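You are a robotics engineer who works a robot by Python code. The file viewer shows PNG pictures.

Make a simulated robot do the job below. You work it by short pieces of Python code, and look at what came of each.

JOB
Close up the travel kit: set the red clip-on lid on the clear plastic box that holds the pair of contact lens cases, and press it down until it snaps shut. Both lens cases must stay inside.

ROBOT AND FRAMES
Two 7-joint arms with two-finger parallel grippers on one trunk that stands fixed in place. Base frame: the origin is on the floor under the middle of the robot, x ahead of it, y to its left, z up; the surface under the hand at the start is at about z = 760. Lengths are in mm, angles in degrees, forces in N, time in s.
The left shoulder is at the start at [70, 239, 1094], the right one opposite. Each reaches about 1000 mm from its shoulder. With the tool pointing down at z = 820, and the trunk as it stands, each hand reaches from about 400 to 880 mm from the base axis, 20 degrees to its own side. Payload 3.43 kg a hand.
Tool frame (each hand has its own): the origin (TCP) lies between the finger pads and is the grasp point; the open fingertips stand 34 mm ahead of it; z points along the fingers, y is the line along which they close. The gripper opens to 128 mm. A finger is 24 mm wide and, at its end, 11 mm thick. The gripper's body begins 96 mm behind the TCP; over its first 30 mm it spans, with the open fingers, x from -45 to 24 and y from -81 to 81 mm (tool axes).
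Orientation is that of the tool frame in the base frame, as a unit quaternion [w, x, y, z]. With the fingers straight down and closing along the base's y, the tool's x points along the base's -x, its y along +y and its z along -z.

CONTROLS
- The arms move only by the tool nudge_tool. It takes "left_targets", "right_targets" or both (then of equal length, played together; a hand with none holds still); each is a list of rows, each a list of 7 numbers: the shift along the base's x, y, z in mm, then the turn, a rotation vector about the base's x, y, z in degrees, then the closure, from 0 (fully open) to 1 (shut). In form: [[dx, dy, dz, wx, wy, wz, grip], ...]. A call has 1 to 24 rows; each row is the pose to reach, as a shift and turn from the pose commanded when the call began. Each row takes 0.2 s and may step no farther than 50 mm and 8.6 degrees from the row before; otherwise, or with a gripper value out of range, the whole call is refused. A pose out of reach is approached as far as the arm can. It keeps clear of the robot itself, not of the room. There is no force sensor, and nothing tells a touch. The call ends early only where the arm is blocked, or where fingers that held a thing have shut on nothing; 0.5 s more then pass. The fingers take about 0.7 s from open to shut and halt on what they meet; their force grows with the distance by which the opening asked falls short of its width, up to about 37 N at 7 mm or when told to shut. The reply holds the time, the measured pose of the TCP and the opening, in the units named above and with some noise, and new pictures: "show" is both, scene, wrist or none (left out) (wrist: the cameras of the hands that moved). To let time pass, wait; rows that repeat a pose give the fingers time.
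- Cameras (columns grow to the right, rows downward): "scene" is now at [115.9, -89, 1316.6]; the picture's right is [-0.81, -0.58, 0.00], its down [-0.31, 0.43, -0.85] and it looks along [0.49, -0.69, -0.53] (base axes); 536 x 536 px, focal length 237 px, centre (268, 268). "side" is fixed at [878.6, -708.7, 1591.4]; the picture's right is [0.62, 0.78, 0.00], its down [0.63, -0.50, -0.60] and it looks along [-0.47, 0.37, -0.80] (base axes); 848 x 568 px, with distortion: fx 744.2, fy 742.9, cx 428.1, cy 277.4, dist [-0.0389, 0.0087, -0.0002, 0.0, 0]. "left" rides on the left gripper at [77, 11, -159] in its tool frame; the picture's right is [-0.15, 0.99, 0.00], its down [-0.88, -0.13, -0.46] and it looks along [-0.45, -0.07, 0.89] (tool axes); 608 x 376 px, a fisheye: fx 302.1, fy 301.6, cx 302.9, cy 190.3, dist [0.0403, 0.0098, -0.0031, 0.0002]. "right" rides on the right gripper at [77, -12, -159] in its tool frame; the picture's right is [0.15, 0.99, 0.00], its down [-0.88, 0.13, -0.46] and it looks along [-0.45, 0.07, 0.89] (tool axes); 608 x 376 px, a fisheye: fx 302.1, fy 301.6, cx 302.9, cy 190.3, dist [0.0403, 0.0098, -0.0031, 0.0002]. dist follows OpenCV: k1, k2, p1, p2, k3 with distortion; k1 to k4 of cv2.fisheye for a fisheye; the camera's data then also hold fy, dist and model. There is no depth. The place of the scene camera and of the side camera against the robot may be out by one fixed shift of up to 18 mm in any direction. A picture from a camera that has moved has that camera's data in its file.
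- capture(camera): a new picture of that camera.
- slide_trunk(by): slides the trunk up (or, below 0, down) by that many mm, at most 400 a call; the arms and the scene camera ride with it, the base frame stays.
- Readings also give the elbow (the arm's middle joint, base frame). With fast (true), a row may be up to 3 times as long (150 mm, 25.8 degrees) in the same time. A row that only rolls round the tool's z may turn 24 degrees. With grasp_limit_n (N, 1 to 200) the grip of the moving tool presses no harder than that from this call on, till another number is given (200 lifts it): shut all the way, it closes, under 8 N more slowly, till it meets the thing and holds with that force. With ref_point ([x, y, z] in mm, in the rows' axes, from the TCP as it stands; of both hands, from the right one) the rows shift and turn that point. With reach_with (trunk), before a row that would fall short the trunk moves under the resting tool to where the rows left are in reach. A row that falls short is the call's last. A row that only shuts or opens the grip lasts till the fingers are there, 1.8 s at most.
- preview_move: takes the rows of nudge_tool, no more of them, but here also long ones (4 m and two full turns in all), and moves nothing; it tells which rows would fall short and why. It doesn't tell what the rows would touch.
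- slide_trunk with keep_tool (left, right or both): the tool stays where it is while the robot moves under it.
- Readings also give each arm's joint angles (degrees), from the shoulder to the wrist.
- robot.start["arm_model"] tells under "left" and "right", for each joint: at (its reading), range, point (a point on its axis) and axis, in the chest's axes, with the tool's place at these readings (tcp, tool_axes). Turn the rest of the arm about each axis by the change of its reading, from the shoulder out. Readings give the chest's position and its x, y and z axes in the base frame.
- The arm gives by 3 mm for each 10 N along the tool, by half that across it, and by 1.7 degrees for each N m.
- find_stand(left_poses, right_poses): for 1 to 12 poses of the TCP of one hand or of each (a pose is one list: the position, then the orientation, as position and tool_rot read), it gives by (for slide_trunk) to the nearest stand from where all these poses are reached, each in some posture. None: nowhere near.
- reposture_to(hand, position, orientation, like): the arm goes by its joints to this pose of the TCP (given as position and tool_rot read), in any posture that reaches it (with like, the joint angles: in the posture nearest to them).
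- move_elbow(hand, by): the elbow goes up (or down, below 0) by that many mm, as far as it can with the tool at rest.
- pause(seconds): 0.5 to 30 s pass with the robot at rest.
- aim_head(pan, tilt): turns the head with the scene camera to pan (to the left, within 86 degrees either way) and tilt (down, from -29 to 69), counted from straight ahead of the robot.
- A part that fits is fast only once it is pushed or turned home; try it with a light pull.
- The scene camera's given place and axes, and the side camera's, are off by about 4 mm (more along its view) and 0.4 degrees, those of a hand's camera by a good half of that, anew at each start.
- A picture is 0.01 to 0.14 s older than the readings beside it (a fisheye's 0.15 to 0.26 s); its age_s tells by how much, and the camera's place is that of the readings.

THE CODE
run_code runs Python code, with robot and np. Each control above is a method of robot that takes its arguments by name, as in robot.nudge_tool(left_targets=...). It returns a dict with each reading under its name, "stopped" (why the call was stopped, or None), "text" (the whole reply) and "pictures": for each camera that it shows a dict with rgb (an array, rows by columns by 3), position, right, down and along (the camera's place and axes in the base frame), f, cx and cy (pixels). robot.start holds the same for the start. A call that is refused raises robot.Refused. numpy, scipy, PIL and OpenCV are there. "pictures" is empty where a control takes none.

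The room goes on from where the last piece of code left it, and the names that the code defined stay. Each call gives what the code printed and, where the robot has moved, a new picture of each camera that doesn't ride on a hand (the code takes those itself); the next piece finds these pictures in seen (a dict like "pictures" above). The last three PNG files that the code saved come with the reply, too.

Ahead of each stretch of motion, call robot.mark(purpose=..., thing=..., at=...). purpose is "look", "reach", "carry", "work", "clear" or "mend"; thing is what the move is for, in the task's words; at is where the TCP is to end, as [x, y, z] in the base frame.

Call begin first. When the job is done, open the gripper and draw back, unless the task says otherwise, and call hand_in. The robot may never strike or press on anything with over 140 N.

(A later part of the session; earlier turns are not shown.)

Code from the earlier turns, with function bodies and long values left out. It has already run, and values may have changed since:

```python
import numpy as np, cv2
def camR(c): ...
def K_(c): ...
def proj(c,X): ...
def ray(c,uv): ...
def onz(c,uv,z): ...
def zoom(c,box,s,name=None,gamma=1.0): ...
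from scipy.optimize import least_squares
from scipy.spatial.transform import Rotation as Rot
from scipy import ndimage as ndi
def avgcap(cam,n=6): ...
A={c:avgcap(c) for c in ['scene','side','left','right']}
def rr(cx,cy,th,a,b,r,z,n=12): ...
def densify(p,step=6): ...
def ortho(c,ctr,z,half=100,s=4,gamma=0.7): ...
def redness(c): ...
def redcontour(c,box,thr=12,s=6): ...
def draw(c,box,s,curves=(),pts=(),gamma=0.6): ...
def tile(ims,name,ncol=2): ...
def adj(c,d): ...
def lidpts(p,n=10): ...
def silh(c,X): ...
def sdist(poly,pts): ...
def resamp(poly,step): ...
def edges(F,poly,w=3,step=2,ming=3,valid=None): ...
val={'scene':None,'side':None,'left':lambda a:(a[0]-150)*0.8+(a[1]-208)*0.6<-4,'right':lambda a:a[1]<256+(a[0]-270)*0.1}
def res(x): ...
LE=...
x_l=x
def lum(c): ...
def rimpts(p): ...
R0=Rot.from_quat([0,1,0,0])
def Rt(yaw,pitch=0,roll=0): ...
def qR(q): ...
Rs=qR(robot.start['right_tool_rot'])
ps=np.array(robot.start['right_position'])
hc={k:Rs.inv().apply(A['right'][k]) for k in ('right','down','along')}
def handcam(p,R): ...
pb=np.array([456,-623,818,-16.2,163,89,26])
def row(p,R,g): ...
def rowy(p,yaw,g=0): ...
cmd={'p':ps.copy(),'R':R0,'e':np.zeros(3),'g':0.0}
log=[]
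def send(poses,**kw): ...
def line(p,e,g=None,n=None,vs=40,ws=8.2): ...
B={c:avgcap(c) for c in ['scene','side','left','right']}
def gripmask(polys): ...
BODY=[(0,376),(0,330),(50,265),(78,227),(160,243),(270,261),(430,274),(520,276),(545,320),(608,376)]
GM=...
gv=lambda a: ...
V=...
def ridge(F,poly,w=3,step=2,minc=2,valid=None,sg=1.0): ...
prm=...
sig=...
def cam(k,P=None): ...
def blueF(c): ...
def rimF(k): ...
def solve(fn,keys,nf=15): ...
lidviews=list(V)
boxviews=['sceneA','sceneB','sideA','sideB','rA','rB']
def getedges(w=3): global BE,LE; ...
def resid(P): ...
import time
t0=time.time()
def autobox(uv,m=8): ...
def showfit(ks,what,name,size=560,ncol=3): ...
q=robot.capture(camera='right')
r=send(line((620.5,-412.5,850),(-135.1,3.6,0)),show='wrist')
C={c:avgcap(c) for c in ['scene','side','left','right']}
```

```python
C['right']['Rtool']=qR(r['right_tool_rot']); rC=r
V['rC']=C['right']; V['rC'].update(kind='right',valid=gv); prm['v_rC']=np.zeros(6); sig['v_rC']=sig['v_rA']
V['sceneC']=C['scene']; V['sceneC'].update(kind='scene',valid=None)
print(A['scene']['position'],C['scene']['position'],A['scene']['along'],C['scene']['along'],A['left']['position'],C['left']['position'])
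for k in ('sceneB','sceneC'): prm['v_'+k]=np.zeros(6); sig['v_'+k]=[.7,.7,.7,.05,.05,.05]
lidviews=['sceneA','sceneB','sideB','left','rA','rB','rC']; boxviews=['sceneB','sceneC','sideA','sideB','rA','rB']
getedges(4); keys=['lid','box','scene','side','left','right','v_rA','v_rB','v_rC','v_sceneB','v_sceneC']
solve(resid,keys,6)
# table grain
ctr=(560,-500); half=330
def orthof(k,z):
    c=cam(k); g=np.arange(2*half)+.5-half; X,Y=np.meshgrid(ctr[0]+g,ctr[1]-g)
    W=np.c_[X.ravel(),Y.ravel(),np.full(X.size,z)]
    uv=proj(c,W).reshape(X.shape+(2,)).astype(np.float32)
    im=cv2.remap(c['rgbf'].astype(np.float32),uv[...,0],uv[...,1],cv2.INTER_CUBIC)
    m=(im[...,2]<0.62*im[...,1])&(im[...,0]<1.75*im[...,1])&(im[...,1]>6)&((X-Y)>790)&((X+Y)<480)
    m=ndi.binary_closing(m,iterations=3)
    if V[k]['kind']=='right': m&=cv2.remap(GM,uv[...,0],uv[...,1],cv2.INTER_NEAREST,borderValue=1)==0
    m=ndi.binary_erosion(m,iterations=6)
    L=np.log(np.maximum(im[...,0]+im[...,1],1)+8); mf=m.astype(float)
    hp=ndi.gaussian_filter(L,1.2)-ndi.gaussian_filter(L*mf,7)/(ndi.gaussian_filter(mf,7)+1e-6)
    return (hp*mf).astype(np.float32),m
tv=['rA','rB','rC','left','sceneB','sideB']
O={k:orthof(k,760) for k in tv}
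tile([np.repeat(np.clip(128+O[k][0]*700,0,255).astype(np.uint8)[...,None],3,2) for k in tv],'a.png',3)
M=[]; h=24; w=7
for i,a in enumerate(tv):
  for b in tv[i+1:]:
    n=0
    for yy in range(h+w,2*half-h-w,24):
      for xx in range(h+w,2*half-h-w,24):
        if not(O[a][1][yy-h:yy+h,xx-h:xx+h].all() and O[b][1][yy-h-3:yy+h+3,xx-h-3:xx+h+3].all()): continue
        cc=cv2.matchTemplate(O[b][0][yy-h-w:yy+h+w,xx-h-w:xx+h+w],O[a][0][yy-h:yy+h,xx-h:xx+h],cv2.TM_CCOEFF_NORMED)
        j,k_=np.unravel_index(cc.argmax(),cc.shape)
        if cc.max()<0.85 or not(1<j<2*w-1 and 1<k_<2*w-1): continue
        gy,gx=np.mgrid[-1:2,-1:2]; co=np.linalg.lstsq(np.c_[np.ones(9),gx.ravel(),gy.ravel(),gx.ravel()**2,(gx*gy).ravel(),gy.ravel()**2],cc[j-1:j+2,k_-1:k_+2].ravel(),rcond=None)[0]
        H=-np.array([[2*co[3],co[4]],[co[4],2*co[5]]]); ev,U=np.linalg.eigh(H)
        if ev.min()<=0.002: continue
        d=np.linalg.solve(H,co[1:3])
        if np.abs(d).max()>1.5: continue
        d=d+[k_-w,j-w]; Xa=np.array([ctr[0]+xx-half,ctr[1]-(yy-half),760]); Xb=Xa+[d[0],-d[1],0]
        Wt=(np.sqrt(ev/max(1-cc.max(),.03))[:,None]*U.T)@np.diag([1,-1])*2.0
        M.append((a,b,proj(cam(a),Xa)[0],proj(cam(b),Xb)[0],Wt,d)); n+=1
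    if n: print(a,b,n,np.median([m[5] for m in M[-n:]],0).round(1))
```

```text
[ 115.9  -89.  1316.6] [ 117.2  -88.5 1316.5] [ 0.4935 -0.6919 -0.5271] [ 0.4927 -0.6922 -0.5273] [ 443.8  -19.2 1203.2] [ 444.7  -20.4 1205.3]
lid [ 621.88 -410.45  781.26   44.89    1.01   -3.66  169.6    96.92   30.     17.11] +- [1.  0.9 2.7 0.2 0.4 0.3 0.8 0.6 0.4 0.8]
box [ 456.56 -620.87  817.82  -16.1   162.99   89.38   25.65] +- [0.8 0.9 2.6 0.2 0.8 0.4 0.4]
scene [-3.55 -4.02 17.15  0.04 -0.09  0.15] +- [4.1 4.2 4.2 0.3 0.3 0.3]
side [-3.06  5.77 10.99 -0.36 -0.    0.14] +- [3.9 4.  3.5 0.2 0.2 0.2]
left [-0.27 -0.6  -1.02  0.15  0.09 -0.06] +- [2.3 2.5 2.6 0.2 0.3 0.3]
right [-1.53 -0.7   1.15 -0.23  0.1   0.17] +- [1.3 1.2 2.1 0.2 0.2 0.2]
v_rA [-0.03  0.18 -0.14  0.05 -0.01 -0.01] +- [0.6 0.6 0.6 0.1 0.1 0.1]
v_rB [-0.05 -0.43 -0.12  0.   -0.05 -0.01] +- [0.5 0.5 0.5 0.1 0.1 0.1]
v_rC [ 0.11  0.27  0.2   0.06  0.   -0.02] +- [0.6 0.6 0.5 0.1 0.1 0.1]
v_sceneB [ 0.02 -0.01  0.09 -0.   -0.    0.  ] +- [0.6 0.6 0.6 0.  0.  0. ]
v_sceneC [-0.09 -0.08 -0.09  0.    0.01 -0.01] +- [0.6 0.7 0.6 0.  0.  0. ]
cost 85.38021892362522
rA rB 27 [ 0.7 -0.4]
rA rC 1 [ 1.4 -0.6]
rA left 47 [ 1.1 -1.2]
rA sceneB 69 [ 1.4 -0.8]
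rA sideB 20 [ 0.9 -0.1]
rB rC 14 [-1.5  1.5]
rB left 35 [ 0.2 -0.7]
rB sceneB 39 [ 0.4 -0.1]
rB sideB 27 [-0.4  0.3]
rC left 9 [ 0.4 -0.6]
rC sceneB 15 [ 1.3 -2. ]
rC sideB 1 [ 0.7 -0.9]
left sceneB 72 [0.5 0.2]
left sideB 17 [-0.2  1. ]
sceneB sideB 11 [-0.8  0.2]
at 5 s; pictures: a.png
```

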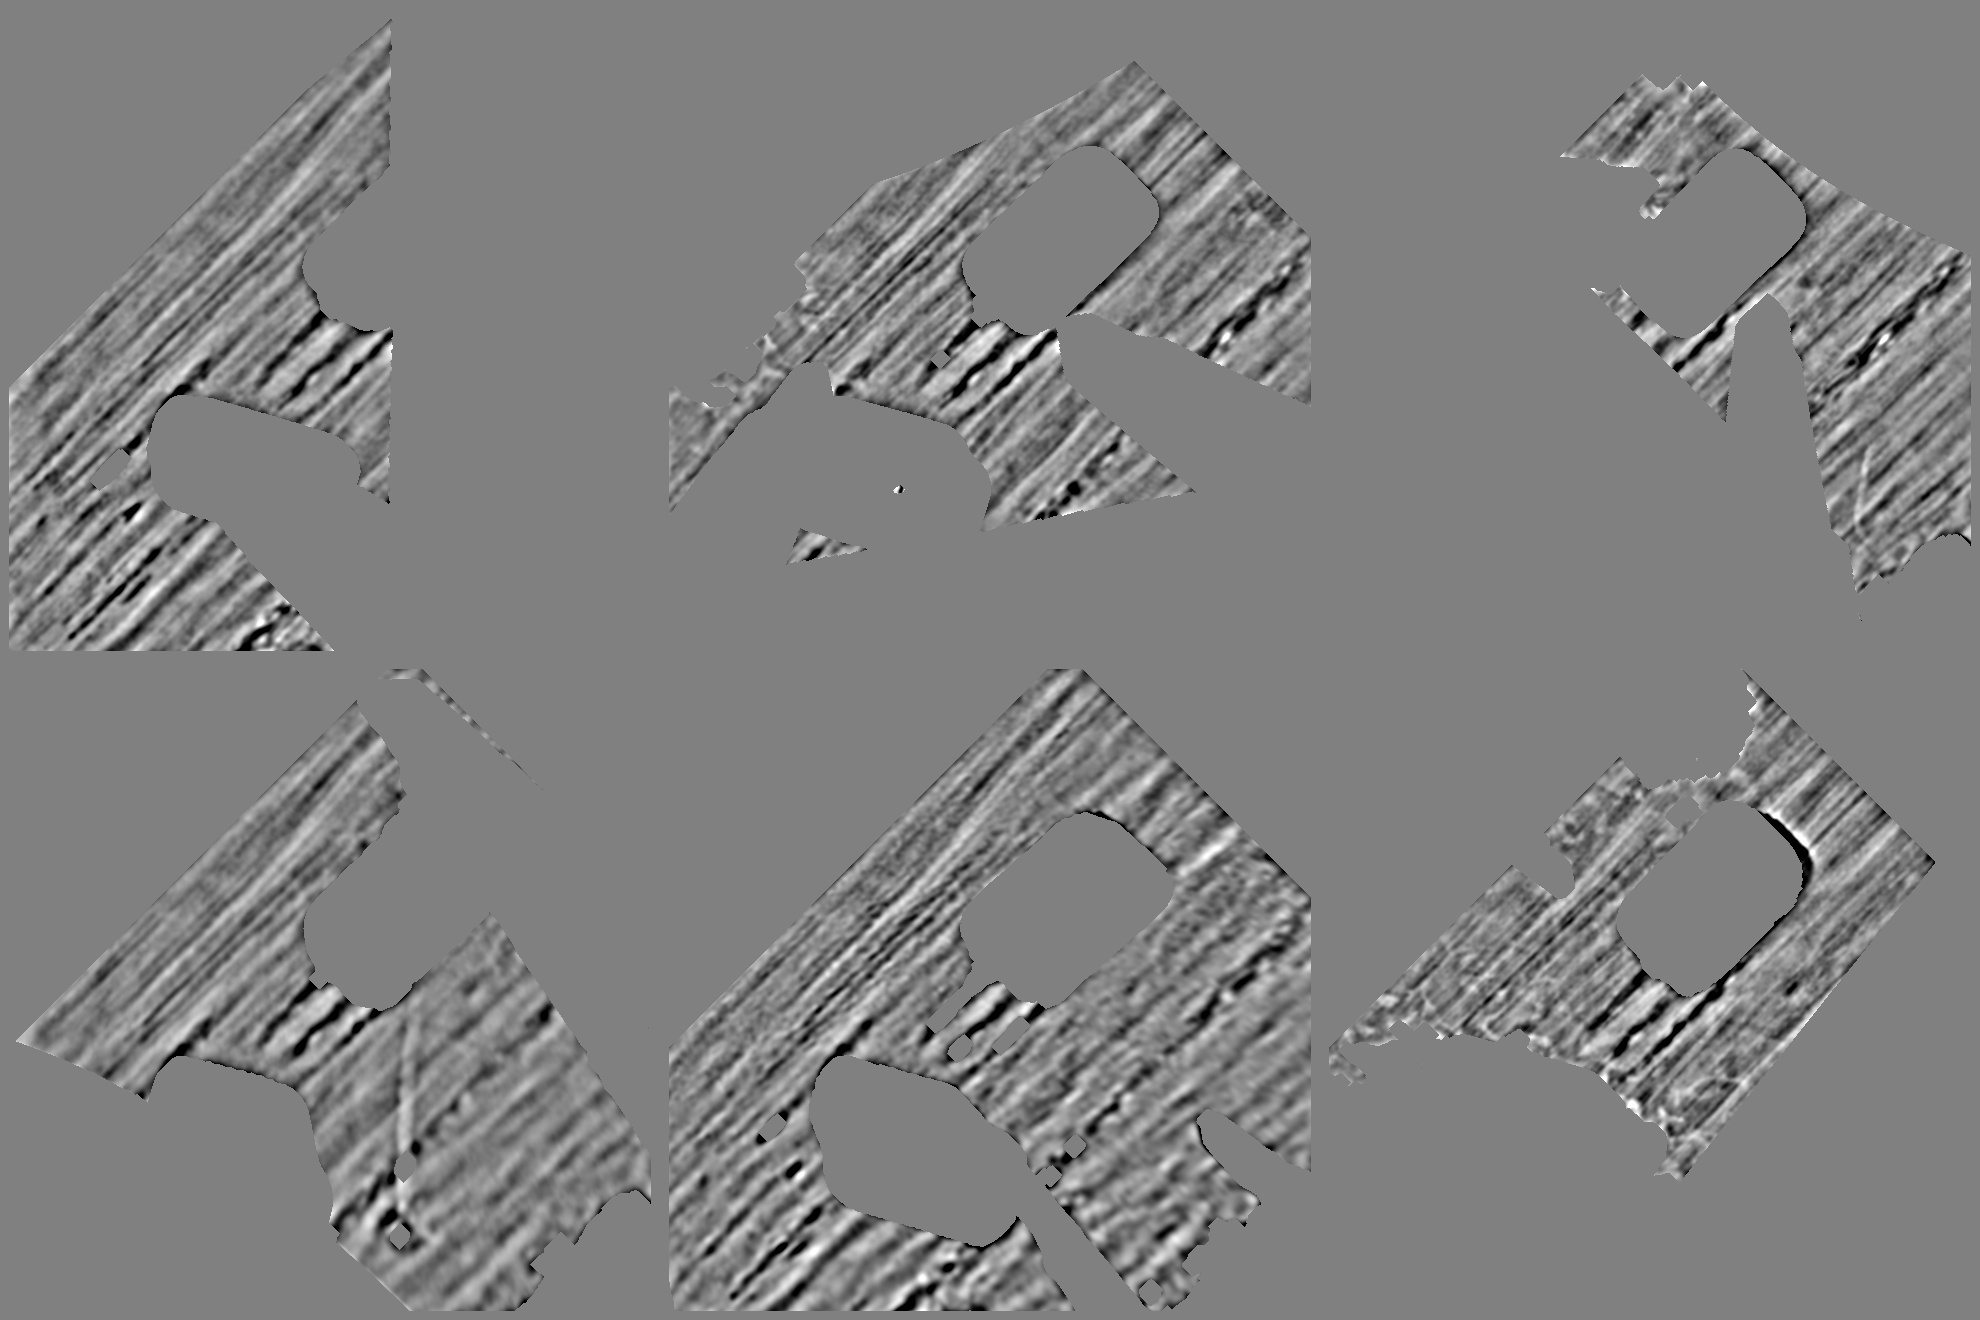

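```python
G={}
for m in M: G.setdefault((m[0],m[1]),[]).append(m)
G={k:(np.array([m[2] for m in v]),np.array([m[3] for m in v]),np.array([m[4] for m in v])) for k,v in G.items()}
def resT(P):
    o=[]
    for (a,b),(ua,ub,W) in G.items():
        d=(onz(cam(a,P),ua,P['zt'][0])-onz(cam(b,P),ub,P['zt'][0]))[:,:2]
        o.append(np.einsum('nij,nj->ni',W,d).ravel())
    return o
for k in ('rA','rB','rC'): sig['v_'+k]=[1,1,1,.12,.12,.12]
getedges(2)
solve(lambda P:resid(P)+resT(P),keys+['zt'],12)
print(np.median(np.abs(np.concatenate(resT(prm)))))
showfit(['rC'],'lid','a.png',1100,1)
# hand-eye from readings
for k,rr_ in (('rA',robot.start),('rB',log[0]),('rC',log[1])):
    Rm=qR(rr_['right_tool_rot']); print(k,Rm.inv().apply(V[k]['position']-rr_['right_position']).round(1),Rm.inv().apply(camR(V[k])).round(4).tolist())
# fingertips
tips=np.array([(209.7,135.3),(209.6,167.5),(396.4,161.3),(388.6,189.5)])
ct=dict(V['rC']); ct.update(hc); ct['position']=np.array([77.,-12,-159])
print(onz(ct,tips,34).round(1)); print(onz(adj(ct,prm['right']),tips,34).round(1))
tile([draw(V['rC'],(180,120,230,185),14,pts=[(tips,(255,0,0))]),draw(V['rC'],(375,145,425,210),14,pts=[(tips,(255,0,0))])],'b.png')
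```

```text
lid [ 621.44 -410.98  780.12   45.      0.74   -3.56  169.2    97.28   29.48   15.95] +- [1.1 0.9 2.5 0.2 0.3 0.2 0.7 0.5 0.4 0.6]
box [ 456.58 -620.83  817.91  -16.12  162.49   89.16   25.55] +- [0.9 1.  2.4 0.2 0.7 0.4 0.4]
scene [-2.58 -1.45 16.25 -0.2   0.02  0.06] +- [2.2 2.2 2.3 0.1 0.1 0.2]
side [-4.79  6.55  9.06 -0.42 -0.04  0.08] +- [2.7 3.1 2.9 0.2 0.1 0.2]
left [-0.14 -1.63  0.25  0.25  0.25  0.  ] +- [1.7 2.  2.  0.1 0.1 0.2]
right [-1.08  0.51  1.65  0.01 -0.01  0.13] +- [1.1 0.9 1.9 0.1 0.1 0.2]
v_rA [-0.22  0.4  -0.34  0.06 -0.01 -0.02] +- [0.9 0.9 0.8 0.1 0.1 0.1]
v_rB [ 0.26 -0.88 -0.14  0.03  0.   -0.07] +- [0.8 0.8 0.6 0.1 0.1 0.1]
v_rC [0.06 0.62 0.2  0.03 0.05 0.06] +- [0.9 0.9 0.8 0.1 0.1 0.1]
v_sceneB [-0.23  0.03 -0.03 -0.    0.02 -0.  ] +- [0.6 0.6 0.6 0.  0.  0. ]
v_sceneC [ 0.04  0.01 -0.13  0.01  0.    0.  ] +- [0.6 0.6 0.6 0.  0.  0. ]
zt [759.19] +- [2.5]
cost 87.39659342106441
0.17979292762457527
rA [  76.2  -12.2 -158.9] [[0.1496, 0.9887, -0.0024], [-0.8797, 0.132, -0.4567], [-0.4512, 0.0704, 0.8897]]
rB [  77.4  -10.3 -157.1] [[0.1481, 0.989, -0.0014], [-0.881, 0.1313, -0.4545], [-0.4493, 0.0686, 0.8908]]
rC [  76.6   -9.7 -158.4] [[0.1472, 0.9891, 0.0013], [-0.8803, 0.1316, -0.4559], [-0.451, 0.0659, 0.89]]
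[[ 11.3 -65.7  34. ]
 [-12.7 -65.1  34. ]
 [ 11.7  65.1  34. ]
 [-10.9  65.5  34. ]]
[[ 10.9 -64.9  34. ]
 [-12.9 -64.3  34. ]
 [ 10.9  64.7  34. ]
 [-11.4  65.1  34. ]]
at 5 s; pictures: a.png, b.png
```

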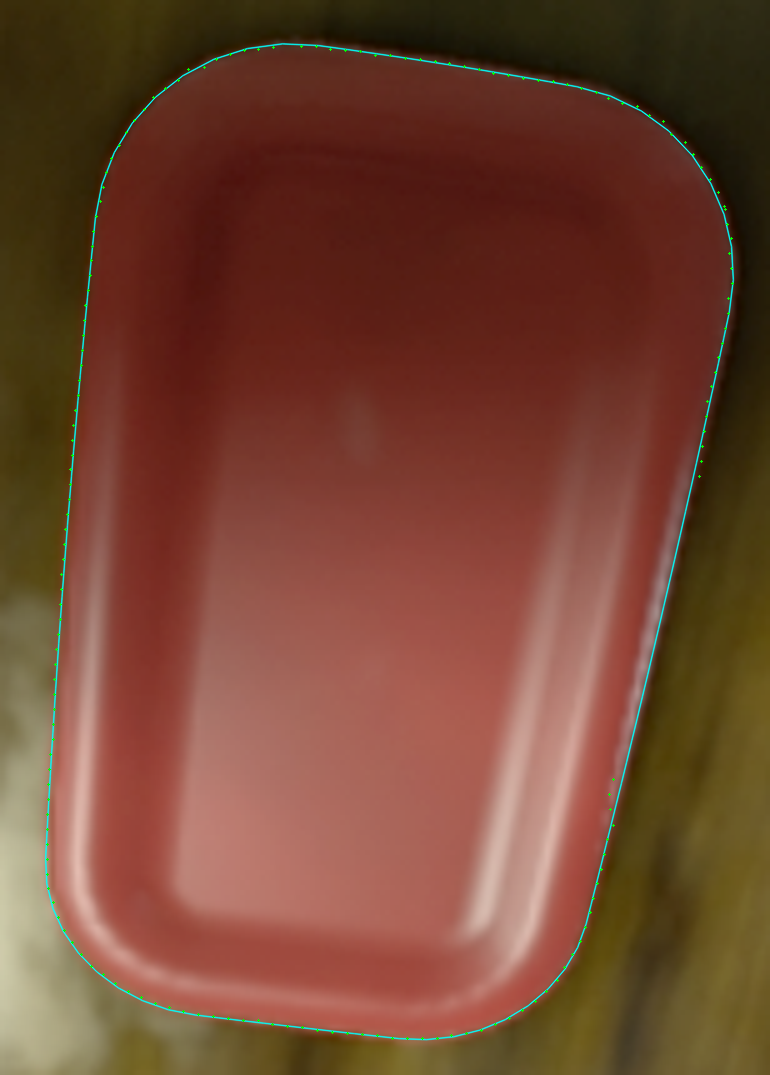

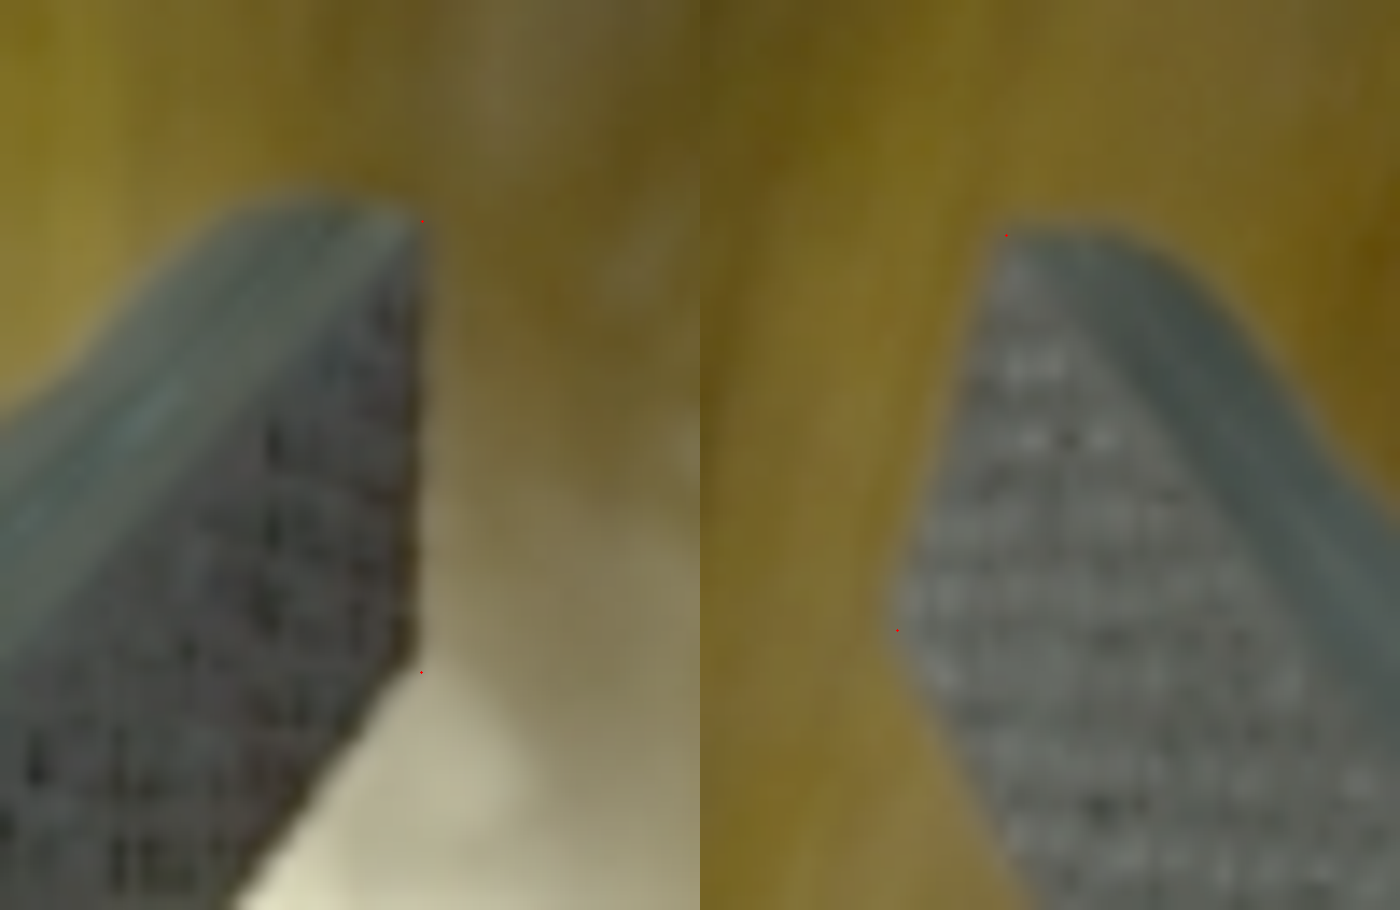

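```python
CT=adj(ct,prm['right']+[0.6,0,0.5,0,0,0])
def totool(c,X): return ((np.atleast_2d(X)-c['position'])@camR(c).T)@camR(CT)+CT['position']
L=prm['lid']; RL=Rot.from_euler('ZYX',[L[3],L[5],L[4]],degrees=True)
lt=totool(cam('rC'),L[:3])[0]; ax=totool(cam('rC'),L[:3]+RL.as_matrix().T)-lt
print(lt.round(1),ax.round(3))
d=cmd['R'].apply(lt-[0,0,18]); tgt=cmd['p']+d; print(d,tgt)
assert abs(tgt[2]-796)<4 and np.hypot(*(tgt[:2]-L[:2]))<6
robot.mark(purpose='reach',thing='red clip-on lid',at=[float(v) for v in tgt])
e=(-135.0,3.6,0)
r=send([(cmd['p']+d*t,e,g) for t,g in ((.4,.03),(.75,.06),(.94,.08),(1,.08))],show='wrist')
D={c:avgcap(c,3) for c in ['right']}
zoom(D['right'],(130,0,530,300),3,'a.png',0.7)
```

```text
[-1.8  2.7 72. ] [[ 1.    -0.005 -0.   ]
 [-0.005 -1.    -0.006]
 [-0.     0.006 -1.   ]]
[  2.99277179  -0.80576893 -54.0275185 ] [ 623.49277179 -413.30576893  795.9724815 ]
stopped None t 6.7 cmd [ 623.5 -413.3  796. ] [-135.     3.6    0. ] got [622.3, -411.4, 797.4] [-135.08    3.45    0.06] gap 116.7 
 q [-56.0, 139.9, 20.3, 94.8, -57.9, 43.3, -19.9] elbow [364.6, -506.2, 1255.4] chest [4.5, -1.4, 1093.2]
at 7 s; pictures: scene, side, a.png
```

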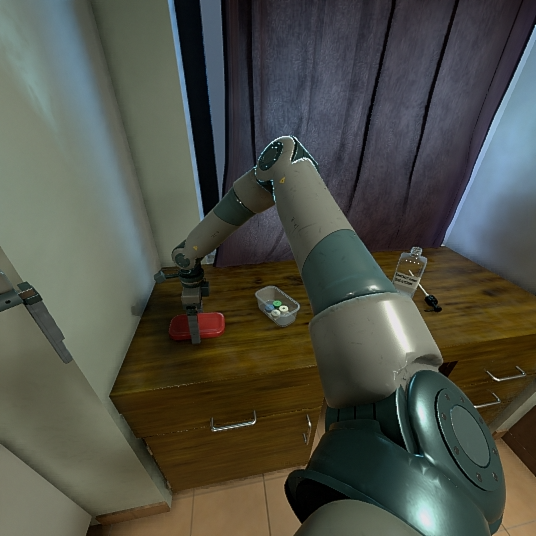

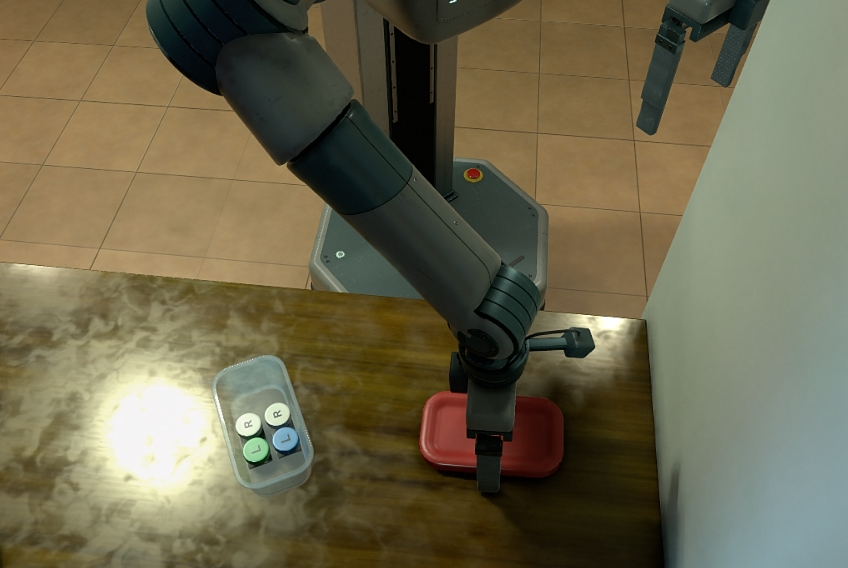

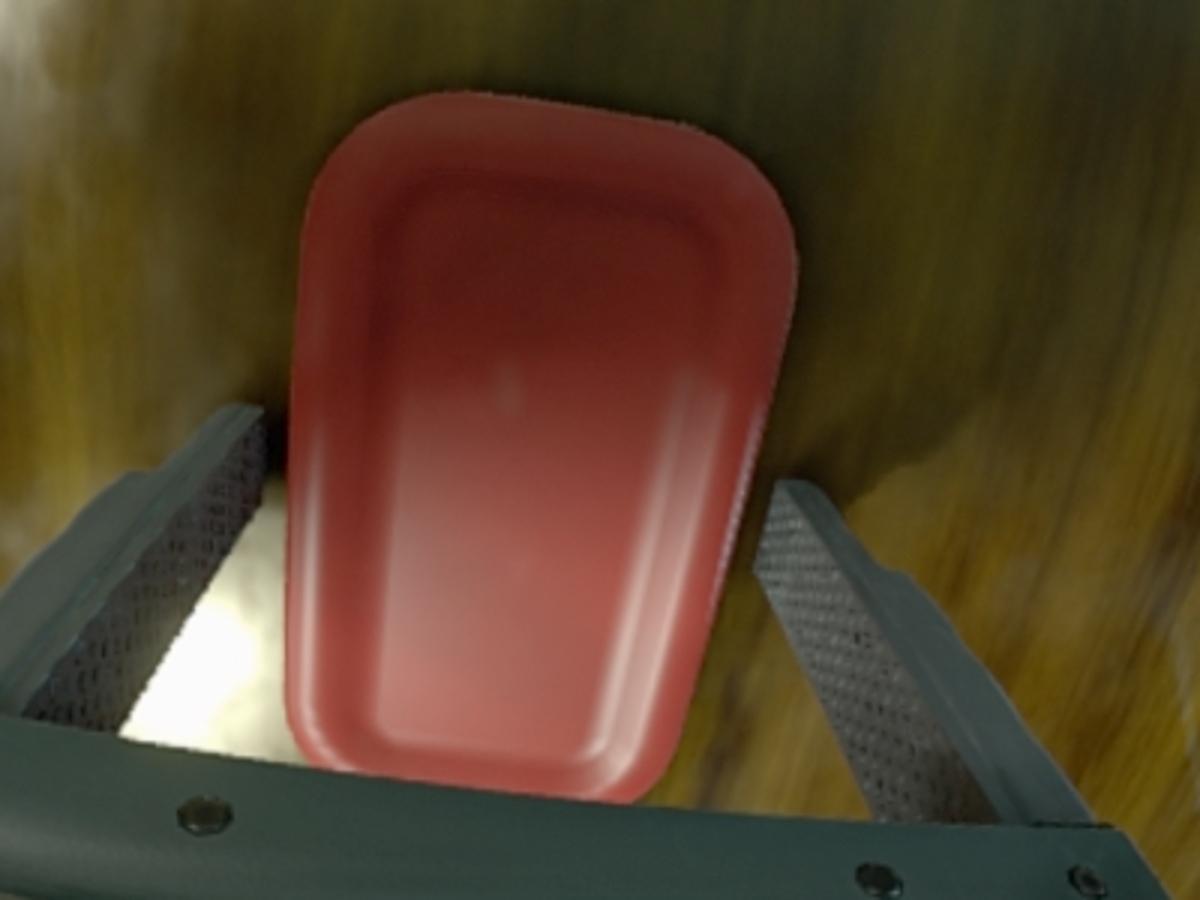

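```python
D['right']['Rtool']=qR(r['right_tool_rot']); rD=r
r=send([(cmd['p'],cmd['e'],1.0)],grasp_limit_n=35)
assert 90<r['right_finger_gap']<100
E={'right':avgcap('right',3)}
p0_=cmd['p'].copy(); e0=cmd['e'].copy(); p1=np.array([457.8,-622.6,877]); e1=np.array([-196.1,0,0])
robot.mark(purpose='carry',thing='red clip-on lid',at=[457,-621,840])
S=[0,0.03,0.13,0.26,0.39,0.52,0.65,0.78,0.9,0.975,1]
Z=[812,842,868,884,892,894,893,889,884,879,877]
poses=[(np.r_[(p0_+(p1-p0_)*s)[:2],z],e0+(e1-e0)*s,1.0) for s,z in zip(S,Z)]
print(robot.preview_move(right_targets=[[float(v) for v in row(p,Rt(*e),g)] for p,e,g in poses+[(p1-[0,0,55],e1,1.0)]])['text'])
r=send(poses)
F={c:avgcap(c) for c in ['scene','side','left','right']}; rF=r; F['right']['Rtool']=qR(r['right_tool_rot'])
tile([np.array(zoom(E['right'],(130,0,530,300),2,None,0.7)),np.array(zoom(F['right'],(130,0,530,300),2,None,0.7))],'a.png')
tile([np.array(zoom(F['scene'],(235,255,320,335),9,None,0.7)),np.array(zoom(F['side'],(170,310,350,510),4,None,0.7)),np.array(zoom(F['left'],(0,90,60,210),7,None,0.7))],'b.png',3)
```

```text
stopped None t 7.9 cmd [ 623.5 -413.3  796. ] [-135.     3.6    0. ] got [622.8, -410.3, 798.1] [-135.04    3.43   -0.19] gap 96.8 
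 q [-56.1, 139.8, 20.5, 94.6, -57.7, 43.5, -20.3] elbow [363.9, -510.3, 1252.8] chest [4.6, -1.4, 1093.2]
every row is in reach
stopped None t 10.6 cmd [ 457.8 -622.6  877. ] [-196.1    0.     0. ] got [456.4, -621.4, 877.3] [163.79  -0.1    0.13] gap 96.8 
 q [-19.1, 125.7, -16.0, 101.4, -56.2, 51.3, 16.5] elbow [180.2, -593.9, 1312.7] chest [3.7, -3.0, 1092.6]
at 11 s; pictures: scene, side, a.png
```

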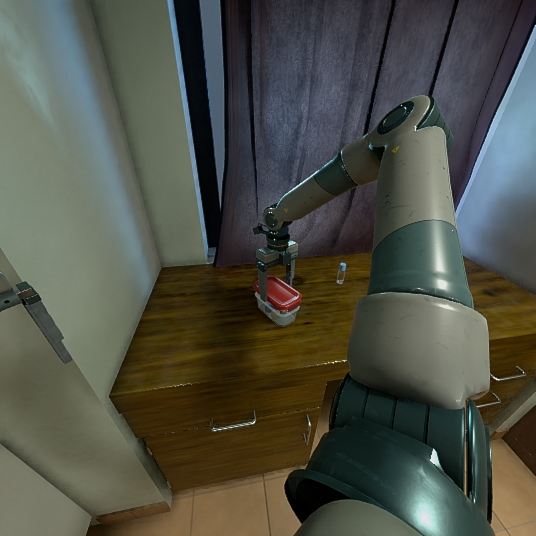

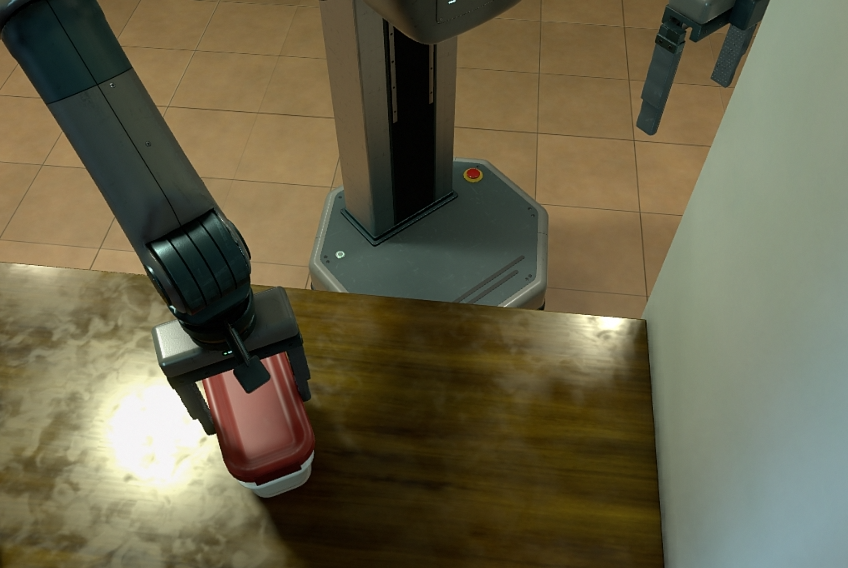

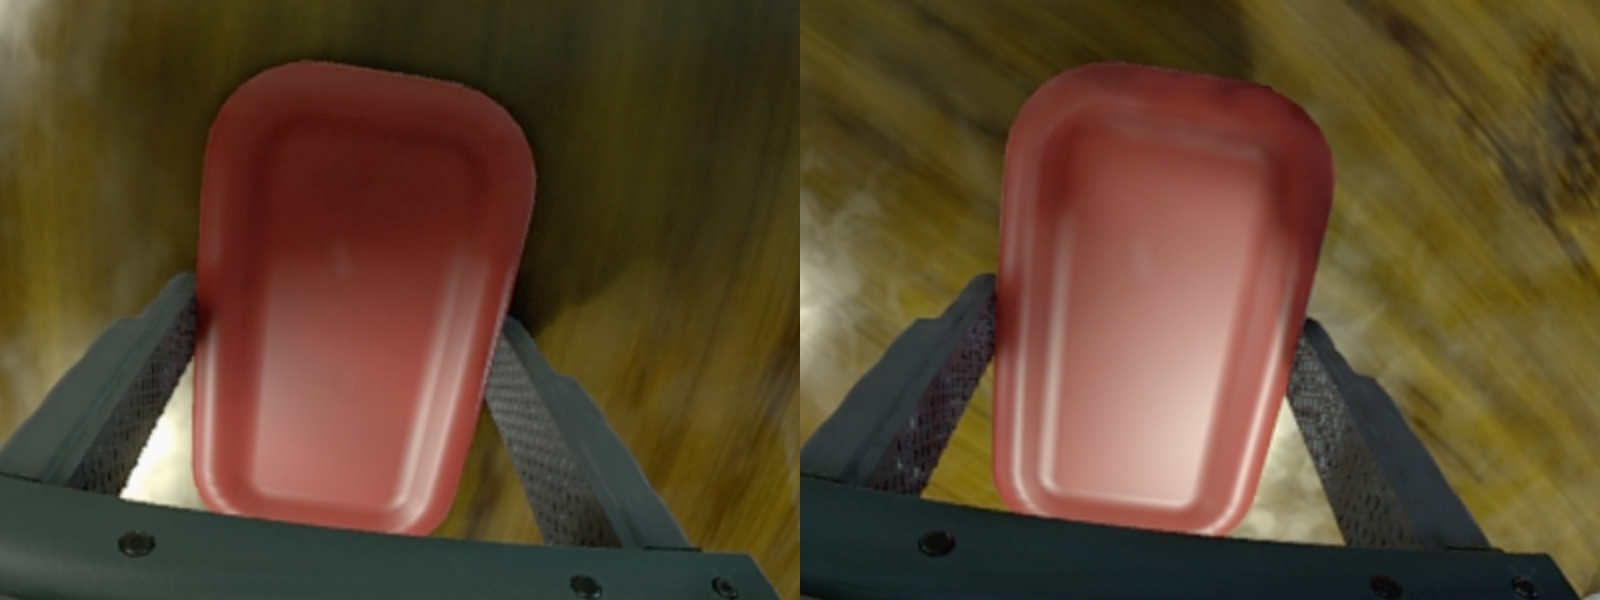

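```python
GM2=gripmask([BODY,[(110,235),(190,158),(222,135),(229,138),(228,170),(190,250)],[(381,158),(392,160),(418,190),(475,277),(400,275),(372,190)]])
gv2=lambda a:GM2[int(round(a[1])),int(round(a[0]))]==0
V['rF']=F['right']; V['rF'].update(kind='right',valid=gv2)
V['rD']=D['right']; V['rD'].update(kind='right',valid=gv2)
for k in ('rF','rD'): prm['v_'+k]=np.zeros(6); sig['v_'+k]=sig['v_rA']
V['sceneF']=F['scene']; V['sceneF'].update(kind='scene',valid=lambda a:not(256<a[0]<270))
prm['v_sceneF']=np.zeros(6); sig['v_sceneF']=sig['v_sceneC']
V['sideF']=F['side']; V['sideF'].update(kind='side',valid=lambda a:a[1]>438-(a[0]-215)*0.36)
prm['lidF']=np.array([456.6,-621,859.5,-16.2,0,0])
def lidF(P): return lidpts(np.r_[P['lidF'],P['lid'][6:]])
def Fedges(w):
    global FE
    FE={k:edges(redness(V[k]),silh(cam(k),lidF(prm)),w=w,step=3 if k[0]=='r' else 2,valid=V[k]['valid']) for k in ('rF','sceneF','sideF')}
    e=FE['sideF']; FE['sideF']=e[~((e[:,0]>250)&(e[:,0]<305)&(e[:,1]>455))]
def resF(P): 
    X=lidF(P); return [sdist(silh(cam(k,P),X),FE[k])/0.5 for k in FE]
def matchpair(a,b,h=24,w=7):
    out=[]
    for yy in range(h+w,2*half-h-w,24):
      for xx in range(h+w,2*half-h-w,24):
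        if not(O[a][1][yy-h:yy+h,xx-h:xx+h].all() and O[b][1][yy-h-3:yy+h+3,xx-h-3:xx+h+3].all()): continue
        cc=cv2.matchTemplate(O[b][0][yy-h-w:yy+h+w,xx-h-w:xx+h+w],O[a][0][yy-h:yy+h,xx-h:xx+h],cv2.TM_CCOEFF_NORMED)
        j,k_=np.unravel_index(cc.argmax(),cc.shape)
        if cc.max()<0.8 or not(1<j<2*w-1 and 1<k_<2*w-1): continue
        gy,gx=np.mgrid[-1:2,-1:2]; co=np.linalg.lstsq(np.c_[np.ones(9),gx.ravel(),gy.ravel(),gx.ravel()**2,(gx*gy).ravel(),gy.ravel()**2],cc[j-1:j+2,k_-1:k_+2].ravel(),rcond=None)[0]
        H=-np.array([[2*co[3],co[4]],[co[4],2*co[5]]]); ev,U=np.linalg.eigh(H)
        if ev.min()<=0.002: continue
        d=np.linalg.solve(H,co[1:3])
        if np.abs(d).max()>1.5: continue
        d=d+[k_-w,j-w]; Xa=np.array([ctr[0]+xx-half,ctr[1]-(yy-half),760]); Xb=Xa+[d[0],-d[1],0]
        out.append((proj(cam(a),Xa)[0],proj(cam(b),Xb)[0],(np.sqrt(ev/max(1-cc.max(),.03))[:,None]*U.T)@np.diag([1,-1])*2.0,d))
    if out:
        G[(a,b)]=tuple(np.array([m[i] for m in out]) for i in range(3)); print(a,b,len(out),np.median([m[3] for m in out],0).round(1))
GM0=GM; O={k:orthof(k,760) for k in ['rA','rB','left','sceneF','sideF']}
GM=GM2|GM0; O['rF']=orthof('rF',760); GM=GM0
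for b in ['rA','rB','left','sceneF','sideF']: matchpair('rF',b)
matchpair('sceneF','sideF'); matchpair('sceneF','rA')
lidviews=['sceneA','sceneB','sideB','left','rA','rB','rC','rD']
keys2=keys+['zt','v_rD','v_rF','v_sceneF','lidF']
for w in (4,2):
    getedges(2); Fedges(w); solve(lambda P:resid(P)+resT(P)+resF(P),keys2,6)
ims=[]
for k,b,s in (('sceneF',(240,262,315,332),11),('sideF',(195,380,335,505),6)):
    ims.append(draw(V[k],b,s,curves=[(silh(cam(k),lidF(prm)),(0,255,255)),(proj(cam(k),rimpts(prm['box'])),(255,255,0))],pts=[(FE[k],(0,255,0))])); ims.append(draw(V[k],b,s))
tile(ims,'c.png')
```

```text
rF rA 5 [ 1.8 -3.9]
rF rB 1 [ 2.1 -4.1]
rF left 1 [ 2.3 -4.8]
rF sceneF 1 [ 0.  -5.4]
rF sideF 7 [ 2.3 -4.6]
sceneF sideF 78 [0.3 0.4]
sceneF rA 63 [-0.3  0.4]
lid [ 621.07 -411.35  779.89   45.06    0.67   -3.43  169.24   97.54   29.47   15.53] +- [0.9 0.8 2.3 0.2 0.3 0.2 0.6 0.4 0.2 0.6]
box [ 456.31 -621.18  817.9   -16.11  162.47   89.14   25.56] +- [0.7 0.7 2.2 0.2 0.6 0.3 0.4]
scene [-2.56 -1.48 16.76 -0.21  0.07  0.05] +- [1.9 1.9 2.2 0.1 0.1 0.2]
side [-4.87  6.72  8.79 -0.45 -0.02  0.1 ] +- [2.4 2.7 2.6 0.1 0.1 0.2]
left [-0.28 -1.94  0.12  0.24  0.27 -0.  ] +- [1.6 1.7 2.  0.1 0.1 0.1]
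right [-1.26  0.39  1.54  0.1   0.01  0.12] +- [0.9 0.8 1.9 0.1 0.1 0.1]
v_rA [-0.37  0.53 -0.34  0.1   0.01 -0.03] +- [0.8 0.9 0.7 0.1 0.1 0.1]
v_rB [ 0.26 -1.05 -0.23  0.02 -0.05 -0.07] +- [0.7 0.7 0.6 0.1 0.1 0.1]
v_rC [ 0.07  0.2   0.25 -0.02  0.05  0.07] +- [0.7 0.6 0.6 0.1 0.1 0.1]
v_sceneB [-0.21  0.03 -0.08 -0.    0.01 -0.  ] +- [0.5 0.5 0.6 0.  0.  0. ]
v_sceneC [ 0.07  0.03 -0.13  0.01  0.    0.  ] +- [0.6 0.6 0.6 0.  0.  0. ]
zt [759.14] +- [2.3]
v_rD [-0.01  0.29 -0.43  0.04 -0.01 -0.05] +- [0.7 0.6 0.6 0.1 0.1 0.1]
v_rF [ 0.15  0.2   0.49  0.13 -0.03  0.06] +- [0.8 0.8 0.7 0.1 0.1 0.1]
v_sceneF [-0.15  0.   -0.04  0.    0.02 -0.  ] +- [0.5 0.5 0.6 0.  0.  0. ]
lidF [ 456.19 -620.43  860.07  -16.05   -0.      0.58] +- [0.7 0.8 2.2 0.2 0.8 0.3]
cost 124.35535254517015
lid [ 621.05 -411.33  779.95   45.05    0.64   -3.4   169.22   97.52   29.49   15.58] +- [0.9 0.8 2.3 0.2 0.3 0.2 0.6 0.4 0.2 0.6]
box [ 456.26 -621.14  817.86  -16.12  162.5    89.12   25.55] +- [0.7 0.7 2.2 0.2 0.6 0.3 0.4]
scene [-2.58 -1.41 16.73 -0.21  0.07  0.04] +- [1.9 1.9 2.2 0.1 0.1 0.2]
side [-4.75  6.59  8.6  -0.44 -0.    0.09] +- [2.4 2.7 2.6 0.1 0.1 0.2]
left [-0.28 -1.89  0.15  0.24  0.27 -0.01] +- [1.6 1.7 2.  0.1 0.1 0.1]
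right [-1.18  0.4   1.52  0.11  0.    0.12] +- [0.9 0.8 1.9 0.1 0.1 0.1]
v_rA [-0.38  0.56 -0.38  0.1   0.02 -0.03] +- [0.8 0.9 0.7 0.1 0.1 0.1]
v_rB [ 0.28 -1.04 -0.23  0.02 -0.05 -0.07] +- [0.7 0.7 0.6 0.1 0.1 0.1]
v_rC [ 0.03  0.17  0.23 -0.02  0.05  0.07] +- [0.7 0.6 0.6 0.1 0.1 0.1]
v_sceneB [-0.21  0.04 -0.07 -0.    0.01 -0.  ] +- [0.5 0.5 0.6 0.  0.  0. ]
v_sceneC [ 0.06  0.03 -0.13  0.01  0.    0.  ] +- [0.6 0.6 0.6 0.  0.  0. ]
zt [759.13] +- [2.3]
v_rD [-0.06  0.29 -0.58  0.04 -0.01 -0.06] +- [0.7 0.6 0.6 0.1 0.1 0.1]
v_rF [ 0.24  0.18  0.7   0.13 -0.03  0.07] +- [0.8 0.8 0.7 0.1 0.1 0.1]
v_sceneF [-0.15 -0.   -0.05  0.    0.02 -0.  ] +- [0.5 0.5 0.6 0.  0.  0. ]
lidF [ 456.32 -620.45  860.38  -16.03    0.03    0.59] +- [0.7 0.8 2.2 0.2 0.8 0.3]
cost 123.52654708611979
at 11 s; pictures: c.png
```

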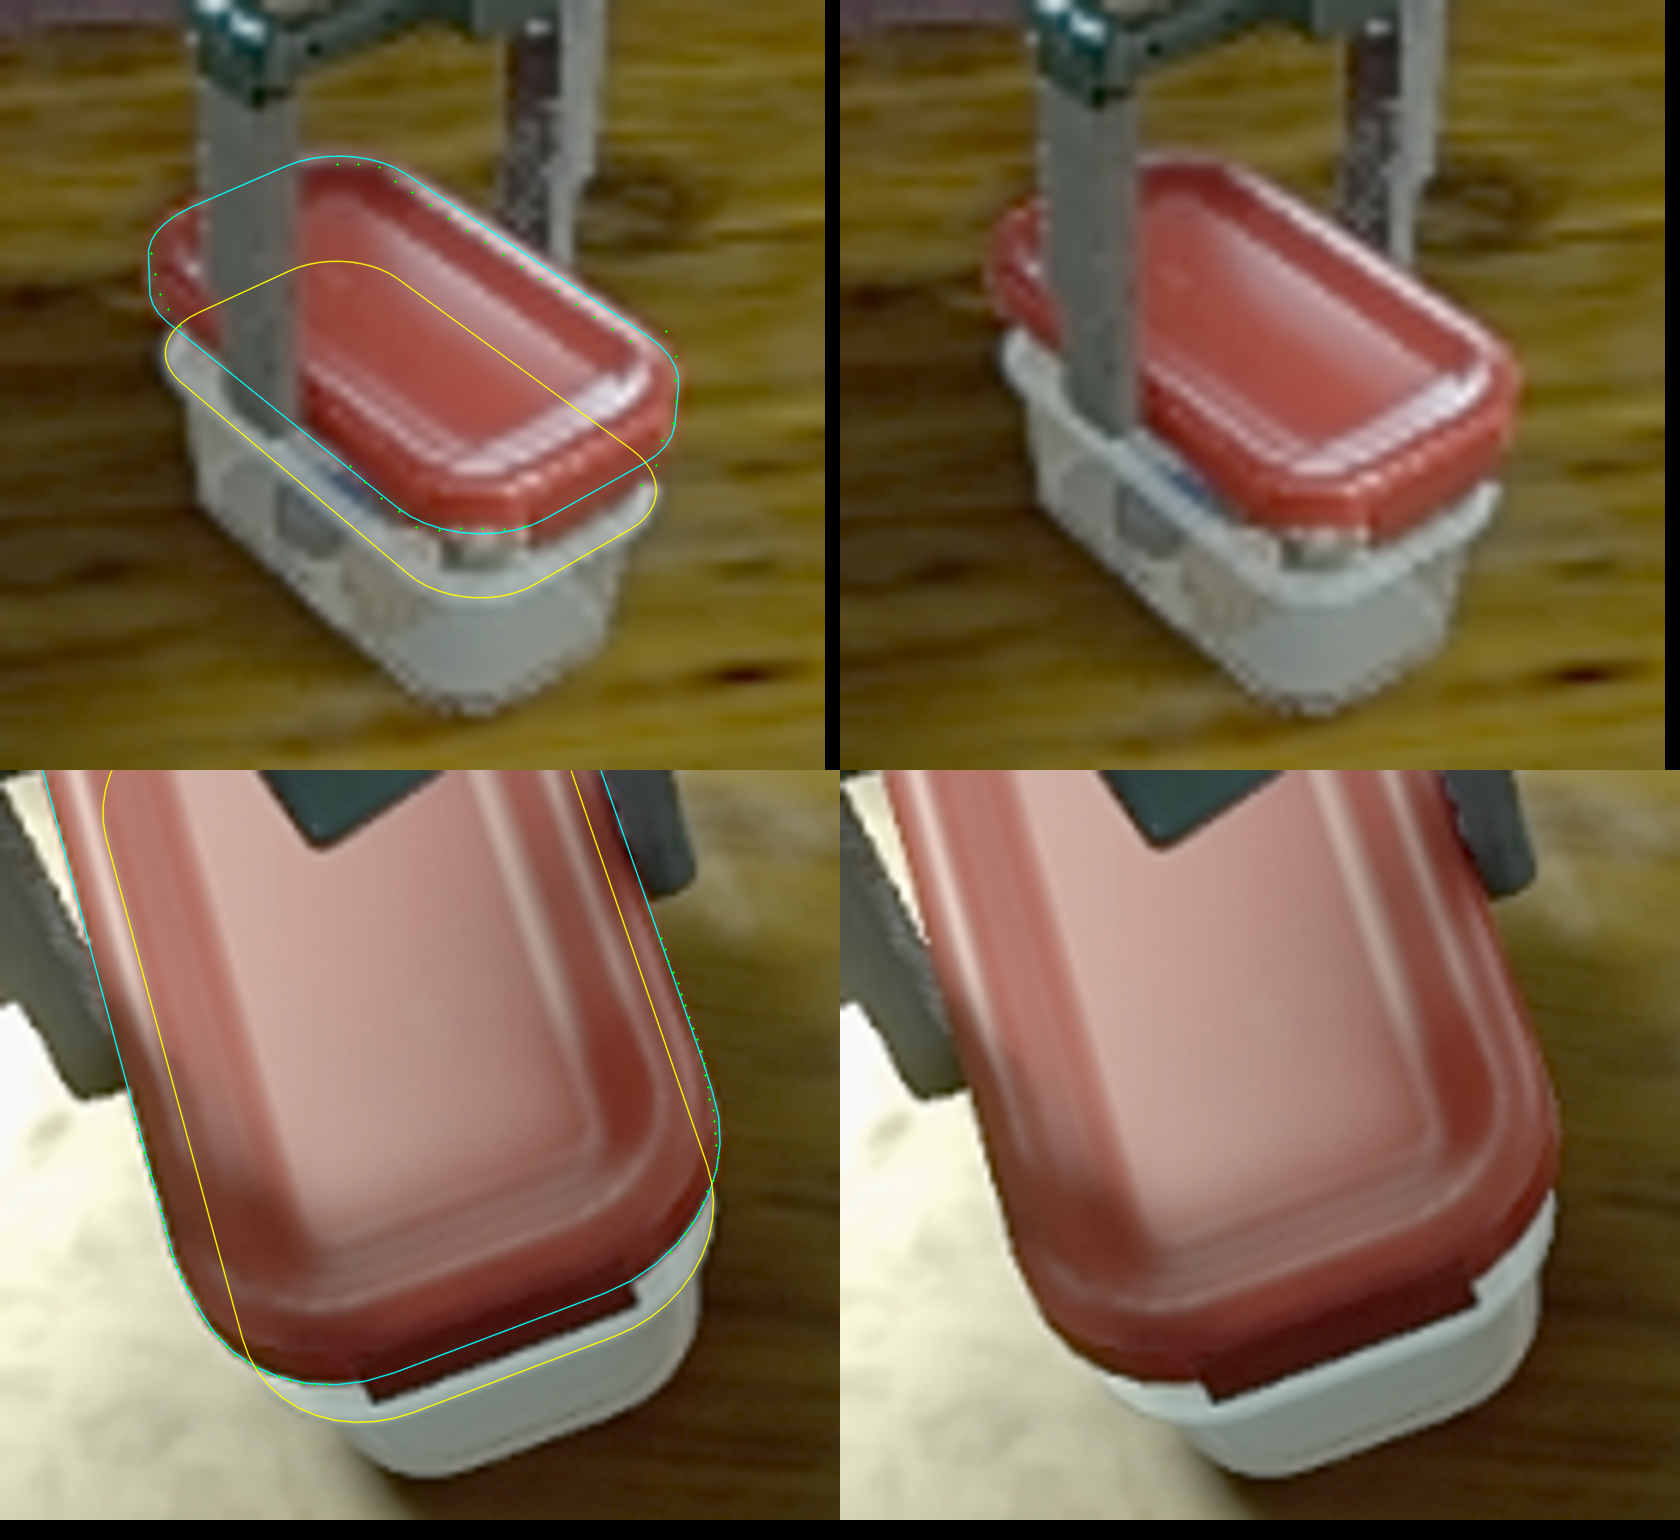

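```python
robot.mark(purpose='carry',thing='red clip-on lid',at=[457,-621,840])
r=send(line(cmd['p']+[0,-0.6,-16],cmd['e']+[0,0.4,0],n=2))
H={c:avgcap(c) for c in ['scene','side','left','right']}; rH=r; H['right']['Rtool']=qR(r['right_tool_rot'])
def addviews(S,tag,lidguess):
    V['r'+tag]=S['right']; S['right'].update(kind='right',valid=gv2); prm['v_r'+tag]=prm['v_rF'].copy(); sig['v_r'+tag]=sig['v_rA']
    V['scene'+tag]=S['scene']; S['scene'].update(kind='scene',valid=V['sceneF']['valid'])
    V['side'+tag]=S['side']; S['side'].update(kind='side',valid=lambda a:a[1]>452-(a[0]-215)*0.36)
    prm['lid'+tag]=np.array(lidguess,float)
def fitlid(tag):
    global GM,HE
    GM=GM2|GM0; O['r'+tag]=orthof('r'+tag,760); O['rF']=orthof('rF',760); GM=GM0
    old=dict(G); G.clear(); matchpair('r'+tag,'rF'); 
    X=lambda P:lidpts(np.r_[P['lid'+tag],P['lid'][6:]])
    for w in (4,2):
        HE={k:edges(redness(V[k]),silh(cam(k),X(prm)),w=w,step=3 if k[0]=='r' else 2,valid=V[k]['valid']) for k in ('r'+tag,'scene'+tag,'side'+tag)}
        e=HE['side'+tag]; HE['side'+tag]=e[~((e[:,0]>250)&(e[:,0]<307)&(e[:,1]>455))]
        solve(lambda P:[sdist(silh(cam(k,P),X(P)),HE[k])/0.5 for k in HE]+resT(P),['lid'+tag,'v_r'+tag],8)
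    G.clear(); G.update(old)
    L=prm['lid'+tag]; RL=Rot.from_euler('ZYX',[L[3],L[5],L[4]],degrees=True)
    lt=totool(cam('r'+tag),L[:3])[0]; print('in tool',lt.round(1),(totool(cam('r'+tag),L[:3]+RL.as_matrix().T)-lt)[0].round(3),'lid-box',(L[:4]-prm['box'][:4]).round(2))
    ims=[]
    for k,b,s in (('scene'+tag,(240,268,315,332),11),('side'+tag,(195,400,335,505),6)):
        ims.append(draw(V[k],b,s,curves=[(silh(cam(k),X(prm)),(0,255,255)),(proj(cam(k),rimpts(prm['box'])),(255,255,0))],pts=[(HE[k],(0,255,0))])); ims.append(draw(V[k],b,s))
    tile(ims,'c.png')
print(totool(cam('rF'),prm['lidF'][:3]))
addviews(H,'H',prm['lidF']+[0,-.6,-16,0,0,-.4]); fitlid('H')
tile([np.array(zoom(S['left'],(0,90,60,210),7,None,0.6)) for S in (F,H)],'d.png')
```

```text
stopped None t 11.4 cmd [ 457.8 -623.2  861. ] [-196.1    0.4    0. ] got [457.1, -620.3, 861.4] [163.9    0.45  -0.06] gap 96.8 
 q [-20.7, 125.0, -15.9, 101.8, -57.5, 48.9, 17.3] elbow [183.8, -595.9, 1304.7] chest [3.6, -3.1, 1092.6]
[[-0.58926575 -0.01402579 18.15935787]]
rH rF 24 [-0.5  3.5]
lidH [ 456.58 -620.91  843.45  -16.17    1.52   -0.14] +- [0.2 0.2 0.4 0.1 0.9 0.3]
v_rH [ 0.15  0.12 -0.93 -0.07  0.01 -0.22] +- [0.4 0.3 0.4 0.1 0.1 0.1]
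cost 27.955114810740888
lidH [ 456.59 -620.94  843.5   -16.16    1.61   -0.12] +- [0.2 0.2 0.4 0.1 0.8 0.3]
v_rH [ 0.16  0.12 -0.93 -0.07  0.01 -0.22] +- [0.4 0.3 0.4 0.1 0.1 0.1]
cost 27.75821215721993
in tool [-0.6  0.4 17.7] [ 1.    -0.006  0.008] lid-box [ 0.33  0.21 25.65 -0.05]
at 11 s; pictures: scene, side, c.png, d.png
```

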